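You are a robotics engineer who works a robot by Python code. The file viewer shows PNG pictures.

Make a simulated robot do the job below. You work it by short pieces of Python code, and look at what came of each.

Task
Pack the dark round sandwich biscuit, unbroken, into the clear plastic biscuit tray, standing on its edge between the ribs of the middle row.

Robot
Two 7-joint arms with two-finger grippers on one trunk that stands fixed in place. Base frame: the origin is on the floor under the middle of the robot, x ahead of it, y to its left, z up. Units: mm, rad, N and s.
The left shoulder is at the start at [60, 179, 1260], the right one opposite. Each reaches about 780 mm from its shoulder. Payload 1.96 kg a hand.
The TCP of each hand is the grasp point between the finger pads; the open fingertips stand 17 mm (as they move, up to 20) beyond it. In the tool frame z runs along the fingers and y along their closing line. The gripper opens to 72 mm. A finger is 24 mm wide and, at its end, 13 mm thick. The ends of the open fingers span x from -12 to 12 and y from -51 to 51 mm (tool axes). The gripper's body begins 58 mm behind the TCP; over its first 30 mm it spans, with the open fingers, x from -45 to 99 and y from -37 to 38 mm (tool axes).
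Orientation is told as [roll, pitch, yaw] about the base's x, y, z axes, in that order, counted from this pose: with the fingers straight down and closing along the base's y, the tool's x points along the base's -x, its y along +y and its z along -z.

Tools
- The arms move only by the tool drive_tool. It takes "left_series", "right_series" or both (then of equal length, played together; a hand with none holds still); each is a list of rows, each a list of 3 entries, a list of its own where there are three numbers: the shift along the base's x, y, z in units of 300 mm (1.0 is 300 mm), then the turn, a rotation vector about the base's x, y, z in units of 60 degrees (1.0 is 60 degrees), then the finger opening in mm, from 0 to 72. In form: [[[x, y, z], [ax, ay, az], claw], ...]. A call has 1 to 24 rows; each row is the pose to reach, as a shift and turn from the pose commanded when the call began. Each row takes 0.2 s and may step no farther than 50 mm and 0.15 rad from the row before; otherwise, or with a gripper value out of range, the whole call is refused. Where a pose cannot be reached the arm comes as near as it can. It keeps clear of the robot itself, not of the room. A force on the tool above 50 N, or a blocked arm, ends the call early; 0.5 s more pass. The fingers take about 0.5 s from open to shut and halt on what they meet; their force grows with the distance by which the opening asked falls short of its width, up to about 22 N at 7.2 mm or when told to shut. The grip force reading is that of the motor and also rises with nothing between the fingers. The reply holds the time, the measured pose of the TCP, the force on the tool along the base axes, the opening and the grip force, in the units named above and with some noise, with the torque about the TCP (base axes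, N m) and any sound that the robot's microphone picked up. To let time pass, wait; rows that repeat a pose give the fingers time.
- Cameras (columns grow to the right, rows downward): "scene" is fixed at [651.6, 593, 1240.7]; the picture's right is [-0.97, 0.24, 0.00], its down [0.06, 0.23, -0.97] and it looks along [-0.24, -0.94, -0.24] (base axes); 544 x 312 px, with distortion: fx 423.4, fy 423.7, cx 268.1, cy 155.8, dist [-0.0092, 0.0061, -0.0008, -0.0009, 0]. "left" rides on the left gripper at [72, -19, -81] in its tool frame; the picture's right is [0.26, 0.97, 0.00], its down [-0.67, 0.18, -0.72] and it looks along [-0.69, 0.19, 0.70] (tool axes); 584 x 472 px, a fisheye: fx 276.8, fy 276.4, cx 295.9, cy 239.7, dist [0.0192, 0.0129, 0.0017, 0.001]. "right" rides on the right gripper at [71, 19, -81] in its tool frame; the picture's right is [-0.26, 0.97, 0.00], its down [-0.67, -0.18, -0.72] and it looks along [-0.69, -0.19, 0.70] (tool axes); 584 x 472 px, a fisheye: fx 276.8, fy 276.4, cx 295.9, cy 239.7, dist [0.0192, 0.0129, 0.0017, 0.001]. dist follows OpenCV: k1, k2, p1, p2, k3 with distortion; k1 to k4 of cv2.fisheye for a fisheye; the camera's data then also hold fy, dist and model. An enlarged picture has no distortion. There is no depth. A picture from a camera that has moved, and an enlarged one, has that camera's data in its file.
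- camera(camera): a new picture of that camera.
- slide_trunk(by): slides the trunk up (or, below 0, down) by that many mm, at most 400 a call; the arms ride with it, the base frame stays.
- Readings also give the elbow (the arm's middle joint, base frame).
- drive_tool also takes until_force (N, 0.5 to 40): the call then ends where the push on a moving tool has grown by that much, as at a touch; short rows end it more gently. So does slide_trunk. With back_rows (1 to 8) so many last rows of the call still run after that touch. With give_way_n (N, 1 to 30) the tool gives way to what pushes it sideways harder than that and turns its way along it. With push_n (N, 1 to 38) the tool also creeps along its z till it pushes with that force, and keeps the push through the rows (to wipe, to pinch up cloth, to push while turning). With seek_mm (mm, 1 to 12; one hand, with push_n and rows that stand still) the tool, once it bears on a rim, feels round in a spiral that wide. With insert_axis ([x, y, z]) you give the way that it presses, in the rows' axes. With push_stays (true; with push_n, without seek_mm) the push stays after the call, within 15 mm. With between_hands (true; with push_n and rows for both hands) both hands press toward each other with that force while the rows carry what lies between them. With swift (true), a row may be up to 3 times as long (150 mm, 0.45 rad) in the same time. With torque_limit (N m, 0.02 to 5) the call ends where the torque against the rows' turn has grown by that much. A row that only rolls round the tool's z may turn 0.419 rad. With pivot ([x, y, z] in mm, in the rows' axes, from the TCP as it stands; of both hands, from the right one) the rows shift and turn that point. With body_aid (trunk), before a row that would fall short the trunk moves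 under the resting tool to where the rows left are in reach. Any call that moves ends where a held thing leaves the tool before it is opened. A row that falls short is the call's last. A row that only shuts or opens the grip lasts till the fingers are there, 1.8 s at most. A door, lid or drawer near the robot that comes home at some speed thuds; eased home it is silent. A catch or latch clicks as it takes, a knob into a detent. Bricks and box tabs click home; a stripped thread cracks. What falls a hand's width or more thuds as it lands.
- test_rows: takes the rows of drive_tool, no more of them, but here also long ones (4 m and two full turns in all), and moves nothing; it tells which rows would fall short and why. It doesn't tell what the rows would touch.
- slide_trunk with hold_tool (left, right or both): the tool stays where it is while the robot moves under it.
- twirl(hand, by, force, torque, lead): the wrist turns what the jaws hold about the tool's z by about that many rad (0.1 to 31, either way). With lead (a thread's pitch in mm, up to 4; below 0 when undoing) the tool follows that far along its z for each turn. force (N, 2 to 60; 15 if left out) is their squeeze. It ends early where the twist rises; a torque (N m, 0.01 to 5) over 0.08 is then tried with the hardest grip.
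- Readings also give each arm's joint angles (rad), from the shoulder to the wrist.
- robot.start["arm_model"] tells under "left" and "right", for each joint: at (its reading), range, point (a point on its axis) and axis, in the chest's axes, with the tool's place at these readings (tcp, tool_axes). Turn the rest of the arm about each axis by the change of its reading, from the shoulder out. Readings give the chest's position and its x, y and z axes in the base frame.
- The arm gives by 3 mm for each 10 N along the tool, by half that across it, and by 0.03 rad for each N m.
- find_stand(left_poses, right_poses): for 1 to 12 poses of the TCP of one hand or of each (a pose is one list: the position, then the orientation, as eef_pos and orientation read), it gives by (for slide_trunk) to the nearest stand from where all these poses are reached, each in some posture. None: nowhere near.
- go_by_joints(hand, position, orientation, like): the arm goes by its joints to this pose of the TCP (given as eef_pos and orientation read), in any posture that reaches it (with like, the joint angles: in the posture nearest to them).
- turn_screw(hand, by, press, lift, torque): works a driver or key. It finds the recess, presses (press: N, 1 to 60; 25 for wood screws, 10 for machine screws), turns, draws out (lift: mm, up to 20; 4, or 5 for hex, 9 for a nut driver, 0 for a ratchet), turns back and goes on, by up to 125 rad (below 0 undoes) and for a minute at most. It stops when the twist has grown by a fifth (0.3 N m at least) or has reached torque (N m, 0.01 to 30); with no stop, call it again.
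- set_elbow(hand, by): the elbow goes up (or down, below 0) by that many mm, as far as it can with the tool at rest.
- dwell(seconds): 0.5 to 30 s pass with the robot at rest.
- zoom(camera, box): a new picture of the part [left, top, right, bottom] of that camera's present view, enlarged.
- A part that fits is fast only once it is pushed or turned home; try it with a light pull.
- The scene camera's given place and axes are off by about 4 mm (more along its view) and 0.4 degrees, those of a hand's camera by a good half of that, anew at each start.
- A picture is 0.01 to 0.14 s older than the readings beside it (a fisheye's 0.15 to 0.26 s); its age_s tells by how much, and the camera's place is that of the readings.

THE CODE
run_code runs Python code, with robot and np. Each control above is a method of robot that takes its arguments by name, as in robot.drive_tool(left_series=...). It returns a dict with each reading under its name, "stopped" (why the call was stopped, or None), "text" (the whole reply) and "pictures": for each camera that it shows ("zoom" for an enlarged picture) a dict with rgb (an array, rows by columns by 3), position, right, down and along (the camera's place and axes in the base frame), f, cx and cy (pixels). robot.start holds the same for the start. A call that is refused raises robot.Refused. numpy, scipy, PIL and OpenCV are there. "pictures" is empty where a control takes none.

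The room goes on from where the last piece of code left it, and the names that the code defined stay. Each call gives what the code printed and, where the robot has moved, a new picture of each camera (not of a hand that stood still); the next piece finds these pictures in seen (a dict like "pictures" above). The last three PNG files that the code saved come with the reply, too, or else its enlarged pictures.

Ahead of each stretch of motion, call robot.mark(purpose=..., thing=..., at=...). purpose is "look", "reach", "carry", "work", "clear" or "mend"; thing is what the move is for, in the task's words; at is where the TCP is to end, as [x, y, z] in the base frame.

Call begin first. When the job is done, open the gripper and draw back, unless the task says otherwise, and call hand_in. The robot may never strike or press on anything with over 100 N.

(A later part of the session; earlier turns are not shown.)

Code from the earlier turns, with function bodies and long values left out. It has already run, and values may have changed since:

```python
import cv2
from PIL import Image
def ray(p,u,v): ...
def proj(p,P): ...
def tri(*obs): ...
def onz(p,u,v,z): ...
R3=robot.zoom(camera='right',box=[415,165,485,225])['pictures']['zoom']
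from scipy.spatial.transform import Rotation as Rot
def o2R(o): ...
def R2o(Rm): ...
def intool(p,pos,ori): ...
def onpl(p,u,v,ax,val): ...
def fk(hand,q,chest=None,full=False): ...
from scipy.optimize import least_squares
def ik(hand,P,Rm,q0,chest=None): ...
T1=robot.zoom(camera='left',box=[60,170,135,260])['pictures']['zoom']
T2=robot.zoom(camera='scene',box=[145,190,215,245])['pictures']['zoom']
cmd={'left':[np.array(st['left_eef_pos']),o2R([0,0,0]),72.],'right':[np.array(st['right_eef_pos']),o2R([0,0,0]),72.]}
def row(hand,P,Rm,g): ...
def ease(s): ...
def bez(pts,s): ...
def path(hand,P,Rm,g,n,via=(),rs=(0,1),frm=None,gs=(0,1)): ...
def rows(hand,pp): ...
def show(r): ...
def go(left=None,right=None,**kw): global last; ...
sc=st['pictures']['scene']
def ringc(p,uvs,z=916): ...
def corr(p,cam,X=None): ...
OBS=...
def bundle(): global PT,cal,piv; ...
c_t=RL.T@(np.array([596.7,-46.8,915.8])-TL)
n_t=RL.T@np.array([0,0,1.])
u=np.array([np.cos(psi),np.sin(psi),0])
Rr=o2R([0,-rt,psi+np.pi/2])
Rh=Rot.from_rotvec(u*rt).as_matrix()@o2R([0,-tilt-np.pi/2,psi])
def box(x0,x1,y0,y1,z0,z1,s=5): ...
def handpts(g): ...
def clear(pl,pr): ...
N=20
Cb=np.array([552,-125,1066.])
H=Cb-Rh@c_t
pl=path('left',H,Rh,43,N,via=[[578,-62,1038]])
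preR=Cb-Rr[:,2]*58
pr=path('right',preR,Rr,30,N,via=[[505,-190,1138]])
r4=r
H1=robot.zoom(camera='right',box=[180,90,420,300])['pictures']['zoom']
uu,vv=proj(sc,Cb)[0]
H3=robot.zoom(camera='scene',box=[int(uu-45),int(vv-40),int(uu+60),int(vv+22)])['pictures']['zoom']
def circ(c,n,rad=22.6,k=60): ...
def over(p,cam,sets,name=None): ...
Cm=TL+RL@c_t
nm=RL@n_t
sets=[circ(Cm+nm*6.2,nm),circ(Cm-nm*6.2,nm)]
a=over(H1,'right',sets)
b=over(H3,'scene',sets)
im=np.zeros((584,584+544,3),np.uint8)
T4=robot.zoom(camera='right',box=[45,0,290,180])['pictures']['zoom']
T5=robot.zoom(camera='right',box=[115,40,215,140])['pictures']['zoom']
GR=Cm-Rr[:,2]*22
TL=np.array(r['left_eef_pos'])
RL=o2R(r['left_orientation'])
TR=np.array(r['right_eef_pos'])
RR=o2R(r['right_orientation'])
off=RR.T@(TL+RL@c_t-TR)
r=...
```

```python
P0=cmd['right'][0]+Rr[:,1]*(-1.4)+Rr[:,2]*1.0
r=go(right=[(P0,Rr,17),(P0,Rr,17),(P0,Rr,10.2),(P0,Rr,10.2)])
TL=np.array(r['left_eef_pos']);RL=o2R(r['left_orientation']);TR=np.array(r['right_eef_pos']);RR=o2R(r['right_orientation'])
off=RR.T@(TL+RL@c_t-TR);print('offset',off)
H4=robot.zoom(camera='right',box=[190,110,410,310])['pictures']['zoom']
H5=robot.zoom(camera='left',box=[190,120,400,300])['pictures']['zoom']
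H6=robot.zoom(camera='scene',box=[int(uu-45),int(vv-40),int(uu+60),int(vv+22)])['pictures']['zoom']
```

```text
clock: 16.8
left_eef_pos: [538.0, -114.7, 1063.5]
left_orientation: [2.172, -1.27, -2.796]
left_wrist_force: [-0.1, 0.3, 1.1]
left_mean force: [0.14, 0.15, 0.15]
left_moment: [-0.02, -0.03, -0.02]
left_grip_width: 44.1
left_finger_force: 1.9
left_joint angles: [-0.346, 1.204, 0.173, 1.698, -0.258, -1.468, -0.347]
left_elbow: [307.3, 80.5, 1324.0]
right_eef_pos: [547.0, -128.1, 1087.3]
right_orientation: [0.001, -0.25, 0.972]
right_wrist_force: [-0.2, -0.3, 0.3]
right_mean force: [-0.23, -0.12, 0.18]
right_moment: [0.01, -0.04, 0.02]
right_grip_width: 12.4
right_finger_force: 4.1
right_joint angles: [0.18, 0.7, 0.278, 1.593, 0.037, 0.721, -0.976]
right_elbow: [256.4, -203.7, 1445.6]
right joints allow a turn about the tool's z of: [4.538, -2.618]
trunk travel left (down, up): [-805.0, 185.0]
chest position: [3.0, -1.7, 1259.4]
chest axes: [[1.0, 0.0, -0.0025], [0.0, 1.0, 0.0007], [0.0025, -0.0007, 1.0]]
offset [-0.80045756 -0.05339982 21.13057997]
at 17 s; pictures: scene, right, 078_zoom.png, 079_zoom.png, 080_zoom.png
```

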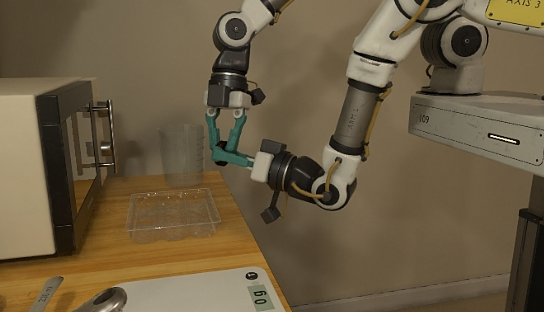

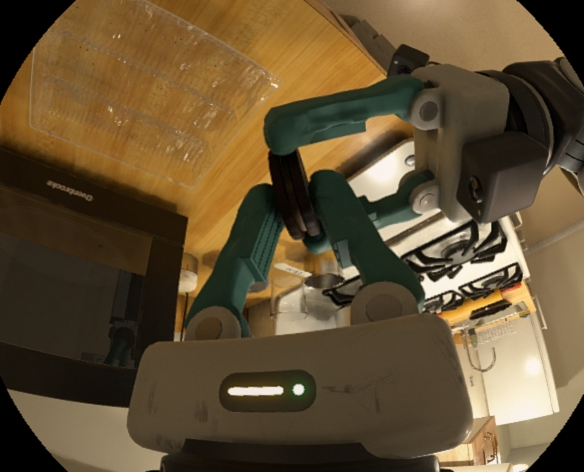

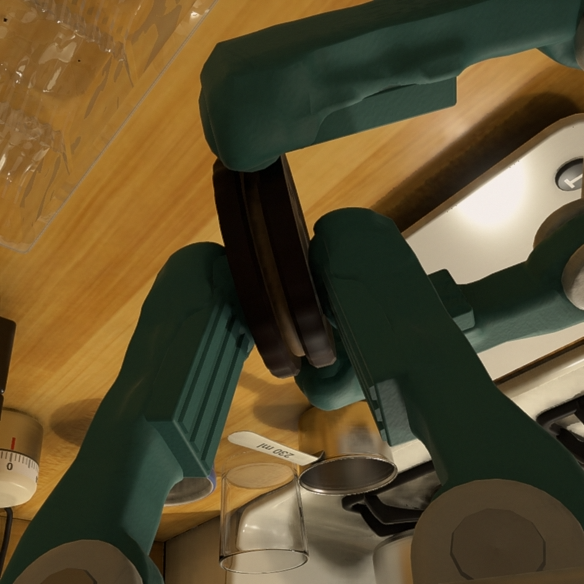

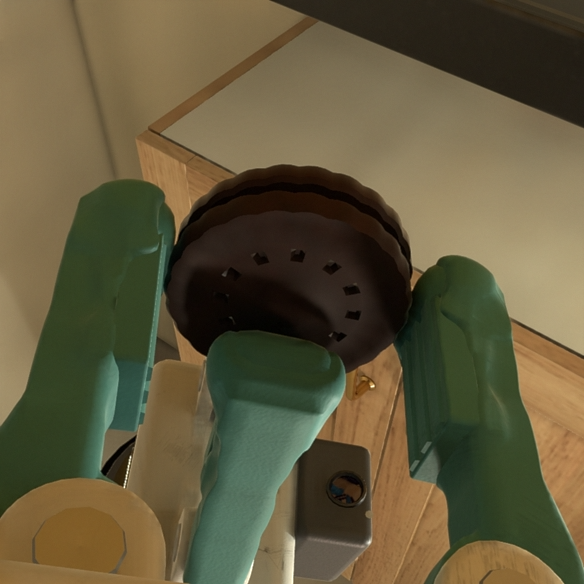

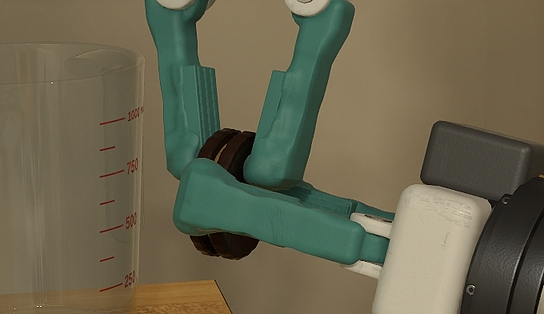

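```python
OBS+=[('c',T4,'right',176,43),('d',T4,'right',238,408),('b',T4,'right',496,521),('a',T4,'right',578,401)]
bundle()
TC=np.mean([PT[k] for k in 'abcd'],0)
ex=(PT['b']-PT['a']+PT['d']-PT['c']);ey=(PT['a']-PT['c']+PT['b']-PT['d'])
print('tray centre',TC,'yaw',np.arctan2(ex[1],ex[0]),np.arctan2(-ey[0],ey[1]))
cT5=corr(T5,'right');k=584/1000
print('crumbs',tri((cT5,884*k,680*k),(corr(R3,'right'),238,224),(corr(T1,'left'),271,250)),tri((cT5,61*k,178*k),(corr(T2,'scene'),218,122)),tri((cT5,664*k,522*k),(corr(R3,'right'),69,252),(corr(T2,'scene'),243,194)))
print('creases',onz(corr(R3,'right'),551,156,940),onz(corr(R3,'right'),484,362,940))
print('microwave front',onz(corr(T4,'right'),485,552,918),onz(corr(T4,'right'),5,374,918))
Rq=o2R([0,-0.28,-0.004])
b_t=np.array([-0.8,0,21.3])
target=np.array([TC[0],-222,910+1+22.7])
prePlace=target-Rq@b_t+[0,0,42]
PLb=cmd['left'][0]-u*105+[0,15,15]
robot.mark(purpose='clear',thing='dark round sandwich biscuit (left hand lets go)',at=PLb.round(0).tolist())
pl=[(cmd['left'][0],Rh,60)]*2+path('left',PLb,Rh,60,7,via=[cmd['left'][0]-u*70+[0,0,-4]])
print([clear(a,cmd['right']) for a in pl])
t=robot.test_rows(left_series=rows('left',pl))['text'];print(t)
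pr=path('right',prePlace,Rq,10.2,14,via=[[prePlace[0]-10,prePlace[1]+10,1075]])
t2=robot.test_rows(right_series=rows('right',pr+[(target-Rq@b_t,Rq,10.2)]))['text'];print(t2)
if 'every row' in t:
    r=go(left=pl)
    if 'every row' in t2 and r['right_finger_force']>2.5 and not r['stopped']:
        robot.mark(purpose='carry',thing='dark round sandwich biscuit to the middle row of the biscuit tray',at=(target-Rq@b_t).round(0).tolist())
        r=go(right=pr)
r5=r
Q1=robot.zoom(camera='right',box=[190,90,410,290])['pictures']['zoom']
Q2=robot.zoom(camera='scene',box=[115,165,235,245])['pictures']['zoom']
```

```text
cost 52.89673986606105 120 
cal [[ 1.95  2.33 -1.96 -0.06  0.15  0.02]
 [ 1.21  0.3  -6.94 -0.02 -0.06 -0.16]
 [-1.    2.21 -3.49 -0.03  0.07 -0.  ]] 
piv [ 10.5  24.7 -49.1] {'a': array([ 557.7, -120.8,  940.8]), 'b': array([ 722.6, -119.8,  940.9]), 'c': array([ 557.8, -320.3,  940.9]), 'd': array([ 724.2, -321.2,  940.9]), 'bis': array([596.8, -47. , 921.5])} [0.5 0.5 0.7 0.8 0.5 0.8 0.5 0.7 0.8 0.8 0.8 0.8 0.6 0.3 0.8]
tray centre [ 640.575 -220.525  940.875] yaw 0.0003018412223455637 0.0042404335510042085
crumbs (array([ 618.1, -176.8,  938.1]), [7.9, 3.1, 6.3]) (array([ 644.5, -275.4,  910.6]), [0.5, 0.5]) (array([ 637.9, -202.3,  911.1]), [0.7, 0.5, 0.4])
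creases [ 616.3 -124.9  940. ] [ 667.9 -124.3  940. ]
microwave front [813.3 -94.3 918. ] [ 817.5 -454.7  918. ]
[(10, 937, 1065), (10, 937, 1065), (12, 937, 1065), (17, 936, 1065), (30, 938, 1065), (49, 941, 1065), (66, 945, 1065), (78, 950, 1065), (82, 952, 1065)]
every row is in reach
every row is in reach
clock: 20.1
left_eef_pos: [451.0, -42.5, 1077.7]
left_orientation: [2.187, -1.261, -2.81]
left_wrist_force: [0.5, -0.6, -0.3]
left_moment: [0.02, 0.04, 0.01]
left_grip_width: 59.7
left_finger_force: 0.2
left_joint angles: [-0.281, 1.072, 0.12, 2.152, -0.326, -1.791, -0.382]
left_elbow: [301.8, 104.2, 1359.4]
right_eef_pos: [547.1, -127.8, 1087.5]
right_orientation: [0.001, -0.25, 0.972]
right_wrist_force: [0.2, -0.1, -0.3]
right_moment: [0.0, 0.01, 0.0]
right_grip_width: 12.4
right_finger_force: 3.6
right_joint angles: [0.18, 0.7, 0.278, 1.592, 0.037, 0.721, -0.976]
right_elbow: [256.4, -203.7, 1445.6]
left joints allow a turn about the tool's z of: [3.491, -4.538]
trunk travel left (down, up): [-805.0, 185.0]
chest position: [3.2, -0.6, 1259.8]
chest axes: [[1.0, 0.0, -0.0023], [0.0, 1.0, 0.0005], [0.0023, -0.0005, 1.0]]
clock: 23.3
left_eef_pos: [451.0, -42.7, 1077.7]
left_orientation: [2.187, -1.261, -2.81]
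left_wrist_force: [0.0, 0.8, 0.6]
left_moment: [-0.01, -0.05, -0.02]
left_grip_width: 59.7
left_finger_force: 0.0
left_joint angles: [-0.281, 1.07, 0.12, 2.152, -0.325, -1.791, -0.384]
left_elbow: [301.8, 104.2, 1359.4]
right_eef_pos: [631.8, -221.7, 996.7]
right_orientation: [-0.002, -0.282, -0.006]
right_wrist_force: [0.2, -0.5, 0.6]
right_moment: [0.04, 0.02, -0.02]
right_grip_width: 12.4
right_finger_force: 4.0
right_joint angles: [0.031, 1.1, -0.08, 1.164, 0.15, 0.6, -0.166]
right_elbow: [314.9, -189.3, 1351.6]
right joints allow a turn about the tool's z of: [3.665, -3.316]
trunk travel left (down, up): [-805.0, 185.0]
chest position: [3.5, -0.8, 1259.8]
chest axes: [[1.0, 0.0, -0.0026], [0.0, 1.0, 0.0006], [0.0026, -0.0006, 1.0]]
at 23 s; pictures: scene, right, left, 086_zoom.png, 087_zoom.png
```

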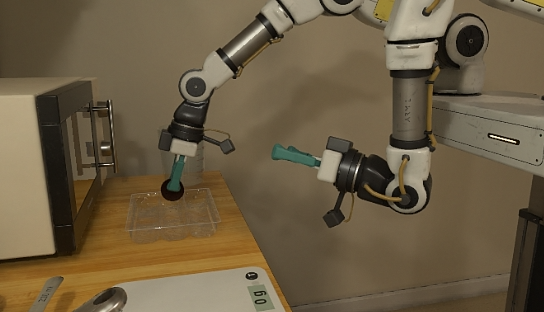

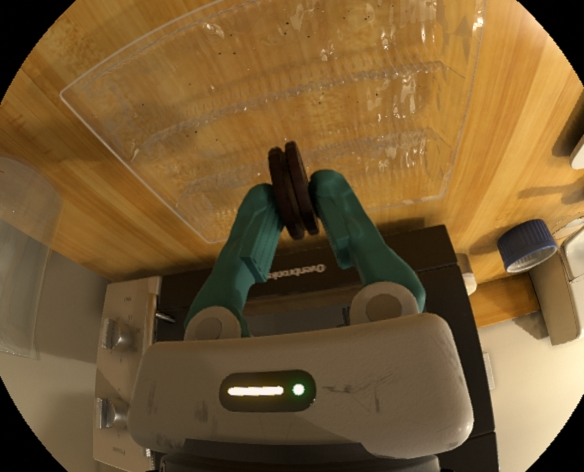

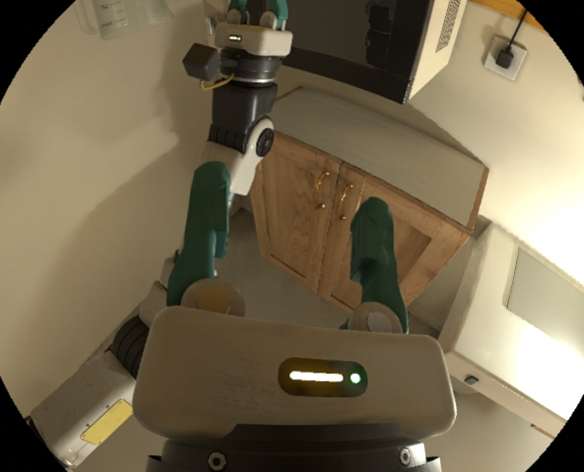

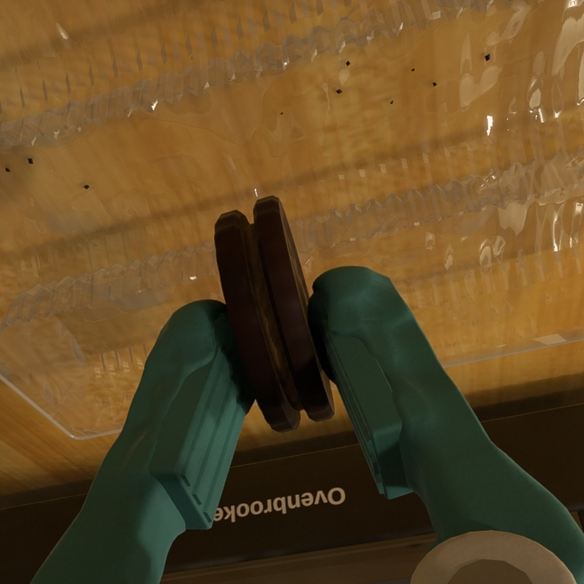

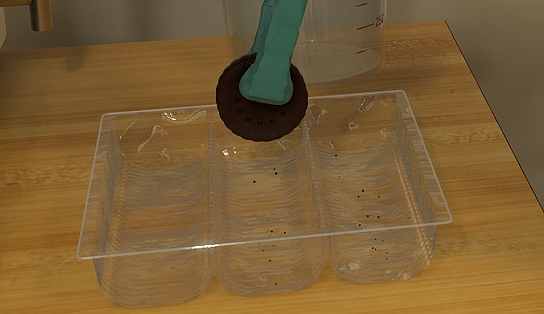

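```python
TR=np.array(r5['right_eef_pos']);RR=o2R(r5['right_orientation'])
Q3=robot.zoom(camera='right',box=[238,132,350,248])['pictures']['zoom']
Q4=robot.zoom(camera='scene',box=[140,170,206,208])['pictures']['zoom']
Q5=robot.zoom(camera='right',box=[55,0,490,250])['pictures']['zoom']
Cm=TR+RR@b_t;nm=RR[:,1]
sets=[circ(Cm+nm*6.2,nm),circ(Cm-nm*6.2,nm)]
def gam(p,g=0.55):
    q=dict(p);q['rgb']=(255*(p['rgb']/255.)**g).astype(np.uint8);return q
a=over(gam(Q3),'right',sets);b=over(gam(Q4),'scene',sets)
im=np.zeros((584,584+544,3),np.uint8);im[:,:584]=a;im[:314,584:]=b;Image.fromarray(im).save('ov.png')
Image.fromarray(gam(Q3)['rgb']).save('q3.png')
def topdown(ps,cam,zz,x0,x1,y0,y1,s=5):
    xs=np.arange(x0,x1,1/s);ys=np.arange(y0,y1,1/s)
    X,Y=np.meshgrid(xs,ys,indexing='ij');P=np.stack([X,Y,np.full_like(X,zz)],-1).reshape(-1,3)
    out=np.zeros(X.shape+(3,),np.uint8)
    for p in ps:
        uv=proj(corr(p,cam),P).reshape(X.shape+(2,)).astype(np.float32)
        im=cv2.remap(p['rgb'],uv[...,0],uv[...,1],cv2.INTER_LINEAR);h,w=p['rgb'].shape[:2]
        m=(uv[...,0]>1)&(uv[...,0]<w-2)&(uv[...,1]>1)&(uv[...,1]<h-2);out[m]=im[m]
    return out
Qa=robot.zoom(camera='right',box=[100,60,290,250])['pictures']['zoom'];Qb=robot.zoom(camera='right',box=[290,20,490,220])['pictures']['zoom']
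td=topdown([seen['right'],Qa,Qb,Q1],'right',941,545,735,-330,-110)
for x in (616,641,666): cv2.line(td,(0,(x-545)*5),(40,(x-545)*5),(0,255,255),1);cv2.line(td,(1060,(x-545)*5),(1100,(x-545)*5),(0,255,255),1)
Image.fromarray(td).save('td.png')
```

```text
at 23 s; pictures: ov.png, q3.png, td.png
```

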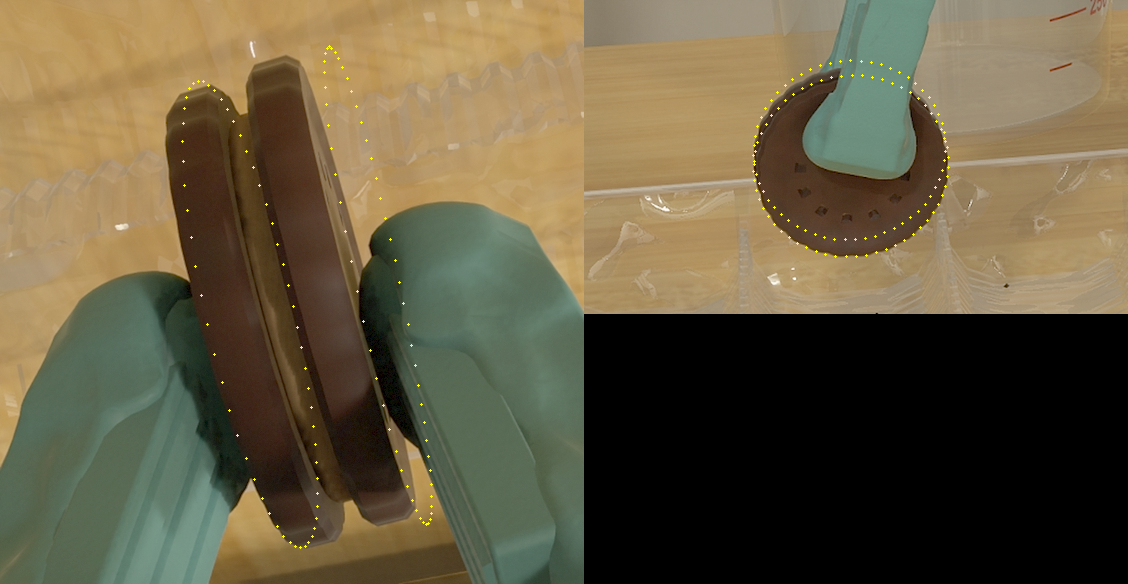

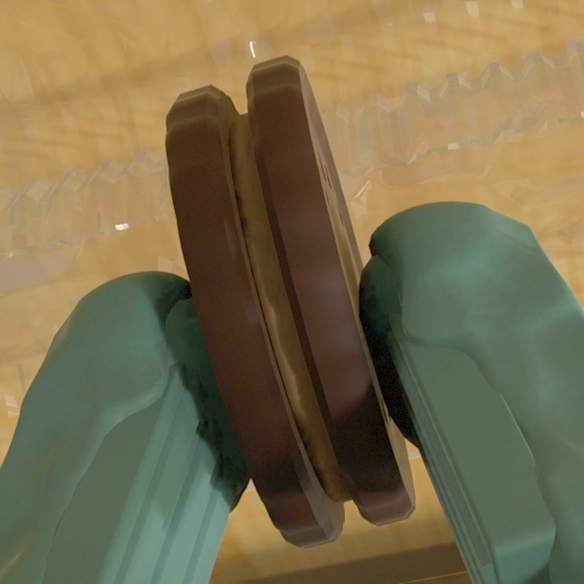

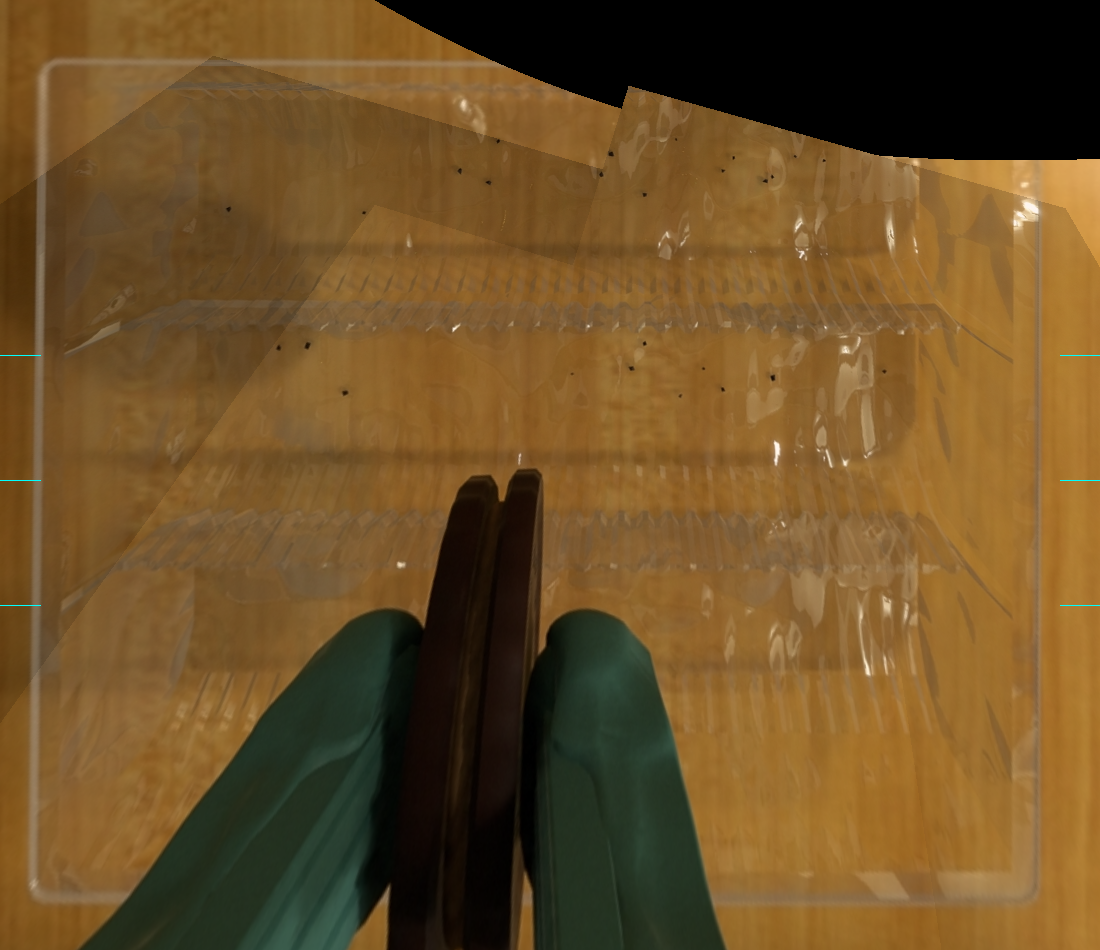

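```python
E=[(+1,0,[(300,68),(309,135),(322,200),(335,260),(352,320),(372,385),(390,445),(408,500)]),
(-1,0,[(167,125),(168,175),(178,235),(192,295),(208,355),(228,420),(251,480),(275,528)]),
(+1,1,[(247,85),(250,140),(262,205),(277,270),(294,335),(312,400),(335,465),(360,510)]),
(+1,2,[(275,57),(390,523)]),(-1,2,[(198,88),(315,546)])]
tQ3=intool(corr(Q3,'right'),r5['right_eef_pos'],r5['right_orientation']);tQ4=intool(corr(Q4,'scene'),r5['right_eef_pos'],r5['right_orientation'])
def sd(curve,pt):
    i=np.argmin(np.linalg.norm(curve[:-1]-pt,axis=1));t=curve[i+1]-curve[i];t/=np.linalg.norm(t);d=pt-curve[i];return t[0]*d[1]-t[1]*d[0]
def f(x):
    c=x[:3];n=np.array([x[3],1,x[4]]);n/=np.linalg.norm(n);res=[];h=[x[5],x[6],(x[5]+x[6])/2]
    for s_,k_,pts in E:
        cv=proj(tQ3,circ(c+s_*h[k_]*n,n,x[7],720));res+=[sd(cv,np.array(p,float))/1.5 for p in pts]
    cv=proj(tQ4,circ(c+x[5]*n,n,x[7],720));res+=[sd(cv,np.array(p,float))/3 for p in[(363,165),(270,256),(200,228),(336,228)]]
    return res+[(x[7]-22.5)/.3,x[3]/0.02]
s=least_squares(f,[-.8,-.8,21.3,0,0.05,5.6,1.8,22.5],diff_step=1e-3);print(s.x.round(3),np.round(s.fun,1))
b_t=s.x[:3];nb_t=np.array([s.x[3],1,s.x[4]]);nb_t/=np.linalg.norm(nb_t)
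Cm=TR+RR@b_t;nm=RR@nb_t;print(Cm,nm)
over(gam(Q3),'right',[circ(Cm+nm*k_,nm,s.x[7]) for k_ in(s.x[5],-s.x[5],-s.x[6])],'ov.png')
cQ1=corr(Q1,'right')
print('crumbs',tri((cQ1,87,187),(cT5,61*k,178*k),(corr(T2,'scene'),218,122)),tri((cQ1,339,91),(cT5,664*k,522*k),(corr(R3,'right'),69,252),(corr(T2,'scene'),243,194)))
```

```text
[-0.849 -1.011 20.657  0.031  0.042  5.985  1.236 22.937] [-0.1  0.   0.2  0.9 -0.1 -1.2 -0.7  0.6 -0.7  0.5  0.1 -0.5 -0.4  0.1
  0.3  0.3 -0.3  0.7  0.3  0.1  0.1  0.9  0.6 -3.   1.3  0.6 -1.2  1.5
 -0.9  1.1 -0.7  0.7  1.5  1.5]
[ 638.35660131 -222.79142528  977.09686523] [-0.01113327  0.99865716 -0.05059581]
crumbs (array([ 644.7, -275.5,  910.8]), [0.6, 0.2, 0.8]) (array([ 638. , -202.8,  911.2]), [1.2, 0.2, 1.0, 0.7])
at 23 s; pictures: ov.png
```

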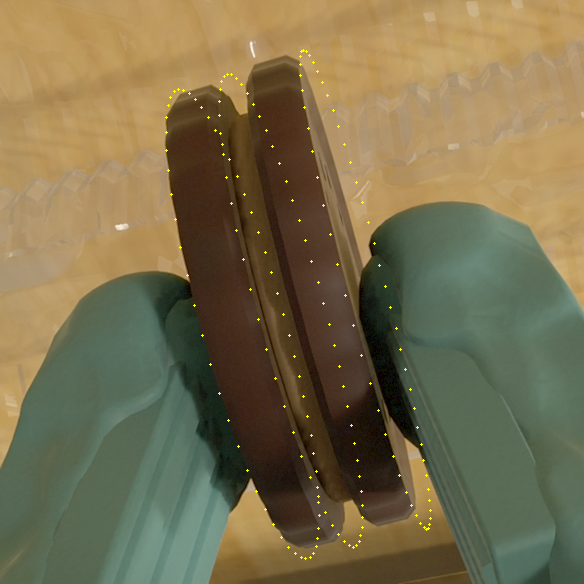

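```python
Rq2=Rot.from_rotvec([0.058,0,0]).as_matrix()@Rq
b_t=np.array([-0.8,-0.7,20.9])
target=np.array([641.0,-222,933.2]);PF=target-Rq2@b_t
robot.mark(purpose='carry',thing='dark round sandwich biscuit into the middle row of the biscuit tray',at=PF.round(0).tolist())
pr=path('right',PF+[0,0,4],Rq2,10.2,9,via=[PF+[0,0,30]],rs=(0,0.5))[:-1]+[(PF+[0,0,d],Rq2,10.2) for d in (4,3,2.2,1.4,0.7,0,-0.7,-1.4,-2.1,-2.8)]
r=go(right=pr,until_force=1.5);r6=r
TR=np.array(r['right_eef_pos']);RR=o2R(r['right_orientation']);print('biscuit centre',TR+RR@b_t,r['stopped'])
Q6=robot.zoom(camera='right',box=[190,90,410,290])['pictures']['zoom']
Q7=robot.zoom(camera='scene',box=[122,183,226,247])['pictures']['zoom']
```

```text
clock: 27.2
left_eef_pos: [451.0, -42.6, 1077.7]
left_orientation: [2.187, -1.261, -2.81]
left_wrist_force: [0.0, 0.2, 0.5]
left_moment: [-0.01, 0.0, 0.01]
left_grip_width: 59.7
left_finger_force: 0.0
left_joint angles: [-0.281, 1.07, 0.12, 2.152, -0.326, -1.791, -0.384]
left_elbow: [301.8, 104.2, 1359.4]
right_eef_pos: [632.7, -222.3, 952.8]
right_orientation: [0.059, -0.273, -0.021]
right_wrist_force: [-0.6, -0.1, 1.0]
right_moment: [-0.01, 0.04, 0.0]
right_grip_width: 12.4
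right_finger_force: 3.8
right_joint angles: [0.091, 1.223, -0.021, 1.077, 0.18, 0.578, -0.218]
right_elbow: [322.5, -203.5, 1316.9]
right joints allow a turn about the tool's z of: [3.665, -3.316]
trunk travel left (down, up): [-805.0, 185.0]
chest position: [3.5, -0.7, 1259.8]
chest axes: [[1.0, 0.0, -0.0025], [0.0, 1.0, 0.0006], [0.0025, -0.0006, 1.0]]
stopped in row 16 (right hand): the force on the tool changed by as much as was asked; the commanded pose now lies on the row's line, as far along as the tool got
biscuit centre [ 639.11657945 -221.90104758  932.88497188] stopped in row 16 (right hand): the force on the tool changed by as much as was asked; the commanded pose now lies on the row's line, as far along as the tool got
at 27 s; pictures: scene, right, 095_zoom.png, 096_zoom.png
```

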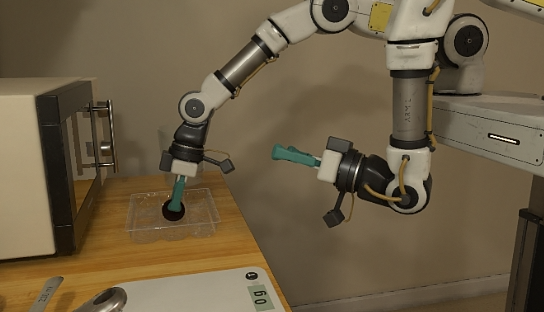

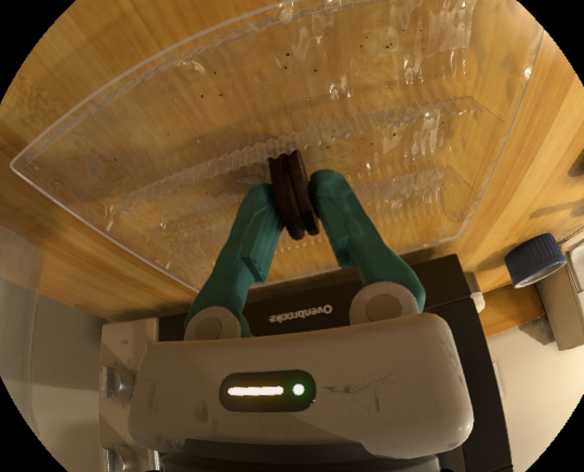

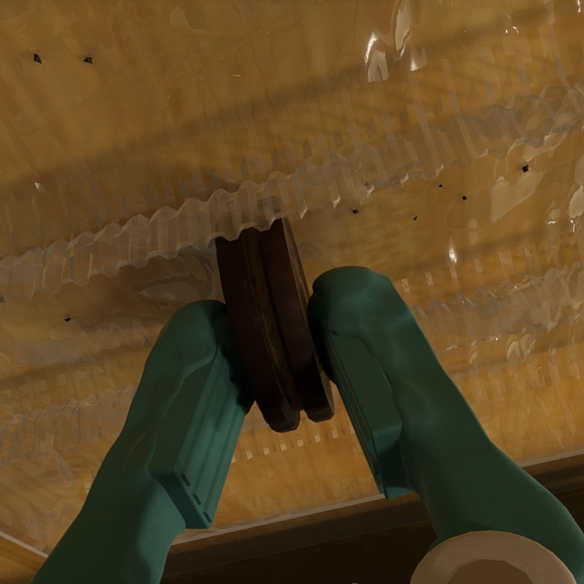

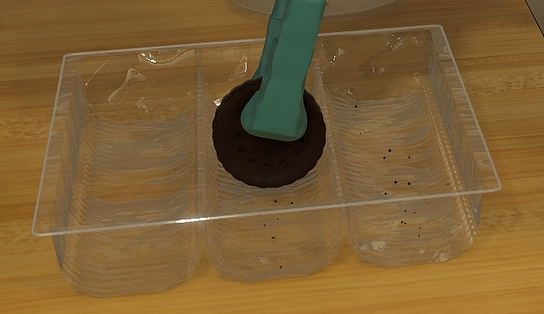

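```python
P0,Rn,_=cmd['right']
endR=P0+np.array([-55,-8,150])
robot.mark(purpose='clear',thing='dark round sandwich biscuit',at=endR.round(0).tolist())
r=go(right=[(P0,Rn,16),(P0,Rn,23)])
Q8=robot.zoom(camera='right',box=[190,90,410,290])['pictures']['zoom']
Q9=robot.zoom(camera='scene',box=[122,183,226,247])['pictures']['zoom']
```

```text
clock: 28.1
left_eef_pos: [450.9, -42.7, 1077.7]
left_orientation: [2.187, -1.261, -2.81]
left_wrist_force: [-0.2, 0.0, 0.8]
left_mean force: [-0.03, 0.34, -0.04]
left_moment: [0.01, -0.01, 0.01]
left_grip_width: 59.7
left_finger_force: 0.0
left_joint angles: [-0.281, 1.07, 0.12, 2.152, -0.325, -1.791, -0.384]
left_elbow: [301.8, 104.2, 1359.4]
right_eef_pos: [632.5, -221.9, 953.0]
right_orientation: [0.059, -0.28, -0.022]
right_wrist_force: [-0.5, 0.1, 0.3]
right_mean force: [-0.07, -0.07, 0.23]
right_moment: [0.04, 0.0, -0.02]
right_grip_width: 23.0
right_finger_force: 0.1
right_joint angles: [0.091, 1.218, -0.019, 1.089, 0.182, 0.564, -0.22]
right_elbow: [323.0, -203.4, 1319.5]
right joints allow a turn about the tool's z of: [3.665, -3.316]
trunk travel left (down, up): [-805.0, 185.0]
chest position: [3.5, -0.8, 1259.8]
chest axes: [[1.0, 0.0, -0.0025], [0.0, 1.0, 0.0006], [0.0025, -0.0006, 1.0]]
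at 28 s; pictures: scene, right, 099_zoom.png, 100_zoom.png
```

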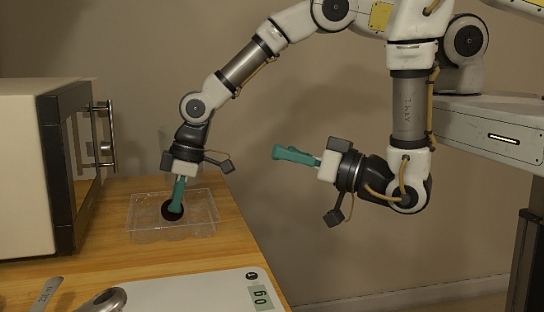

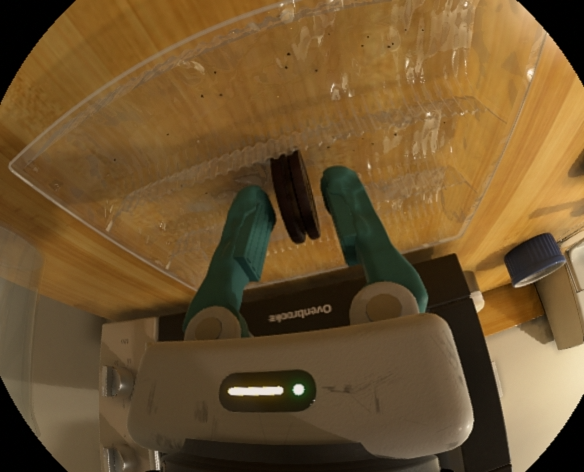

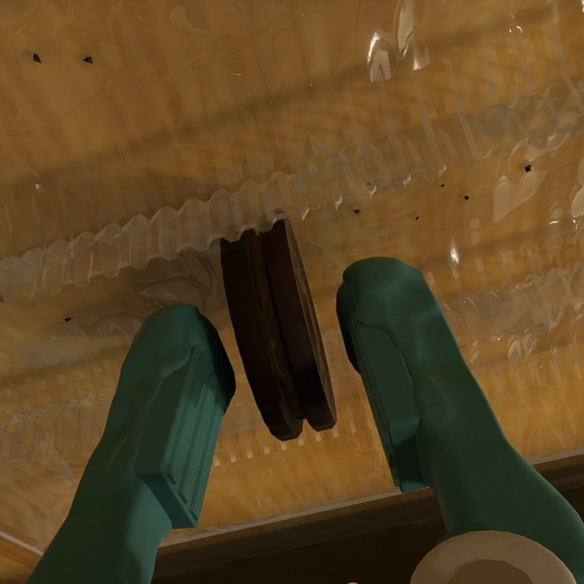

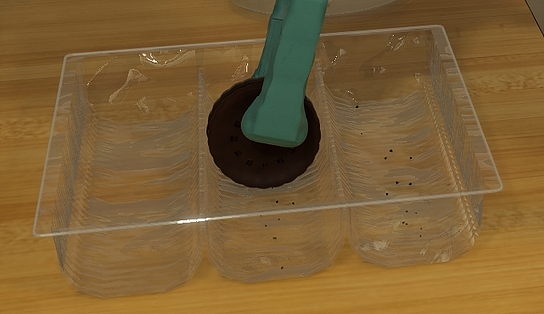

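```python
endR=P0+np.array([-60,0,125])
pr=path('right',endR,Rq,72,10,via=[P0+[-6,0,70]],rs=(0.4,1))
pr=[(p[0],p[1],g) for p,g in zip(pr,[30,36,44,54,64,72,72,72,72,72])]
t=robot.test_rows(right_series=rows('right',pr))['text'];print(t,clear(cmd['left'],pr[-1]))
robot.mark(purpose='clear',thing='dark round sandwich biscuit',at=endR.round(0).tolist())
if 'every row' in t: r=go(right=pr)
Z1=robot.zoom(camera='right',box=[160,30,420,210])['pictures']['zoom']
Z2=robot.zoom(camera='scene',box=[122,183,226,247])['pictures']['zoom']
c=np.array([641,-221.6,933.]);n=np.array([0,1.,0])
x_,y_=proj(corr(robot.camera(camera='right')['pictures']['right'],'right'),c)[0]
Z3=robot.zoom(camera='right',box=[int(x_-45),int(y_-45),int(x_+45),int(y_+45)])['pictures']['zoom']
Image.fromarray(Z1['rgb']).save('z1.png');Image.fromarray(Z2['rgb']).save('z2.png')
_=over(gam(Z3),'right',[circ(c+6*n,n),circ(c-6*n,n)],'z3.png')
```

```text
every row is in reach (97, 952, 1055)
clock: 30.5
left_eef_pos: [451.0, -42.6, 1077.7]
left_orientation: [2.187, -1.261, -2.81]
left_wrist_force: [0.1, 0.9, 0.3]
left_moment: [0.02, 0.0, -0.02]
left_grip_width: 59.7
left_finger_force: 0.1
left_joint angles: [-0.281, 1.072, 0.12, 2.15, -0.326, -1.791, -0.382]
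left_elbow: [301.8, 104.2, 1359.4]
right_eef_pos: [574.5, -221.6, 1079.1]
right_orientation: [0.004, -0.281, -0.008]
right_wrist_force: [-0.4, 0.5, -0.4]
right_moment: [-0.02, -0.06, -0.02]
right_grip_width: 71.4
right_finger_force: 0.1
right_joint angles: [0.038, 0.71, -0.072, 1.583, 0.131, 0.569, -0.18]
right_elbow: [259.7, -190.4, 1441.6]
right joints allow a turn about the tool's z of: [3.84, -3.491]
trunk travel left (down, up): [-805.0, 185.0]
chest position: [3.1, -0.8, 1259.8]
chest axes: [[1.0, 0.0, -0.0022], [0.0, 1.0, 0.0006], [0.0022, -0.0006, 1.0]]
at 30 s; pictures: scene, right, z1.png, z2.png, z3.png
```

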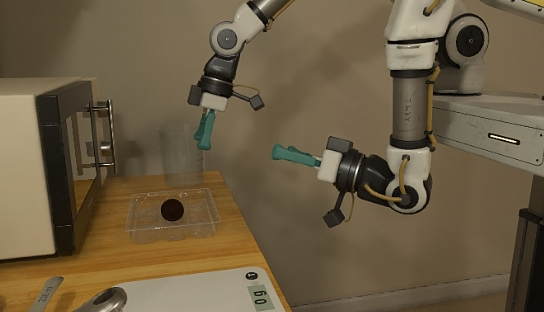

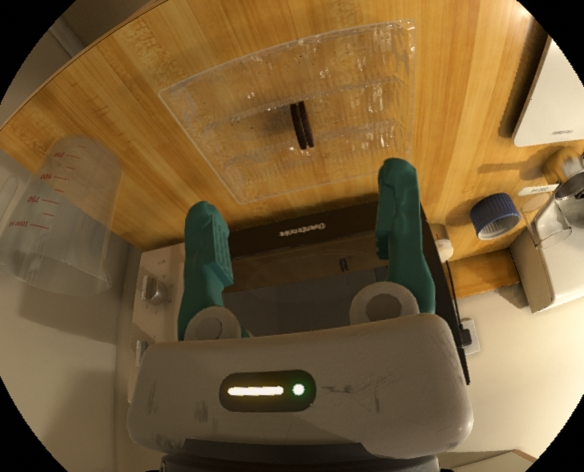

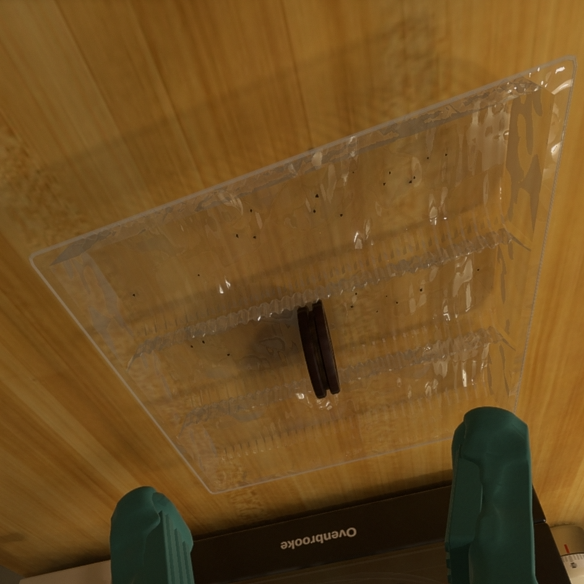

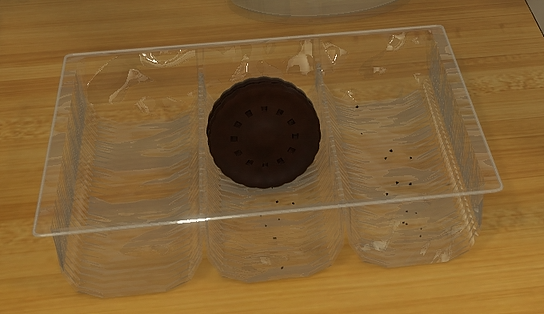

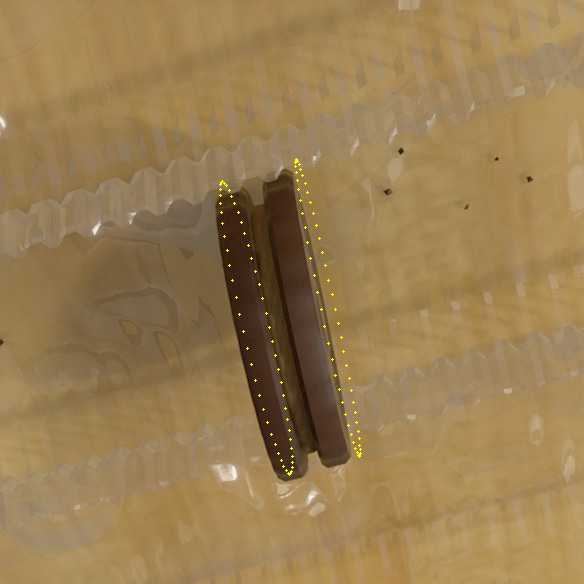

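Request:
hand_in()

```text
Handed in.
```

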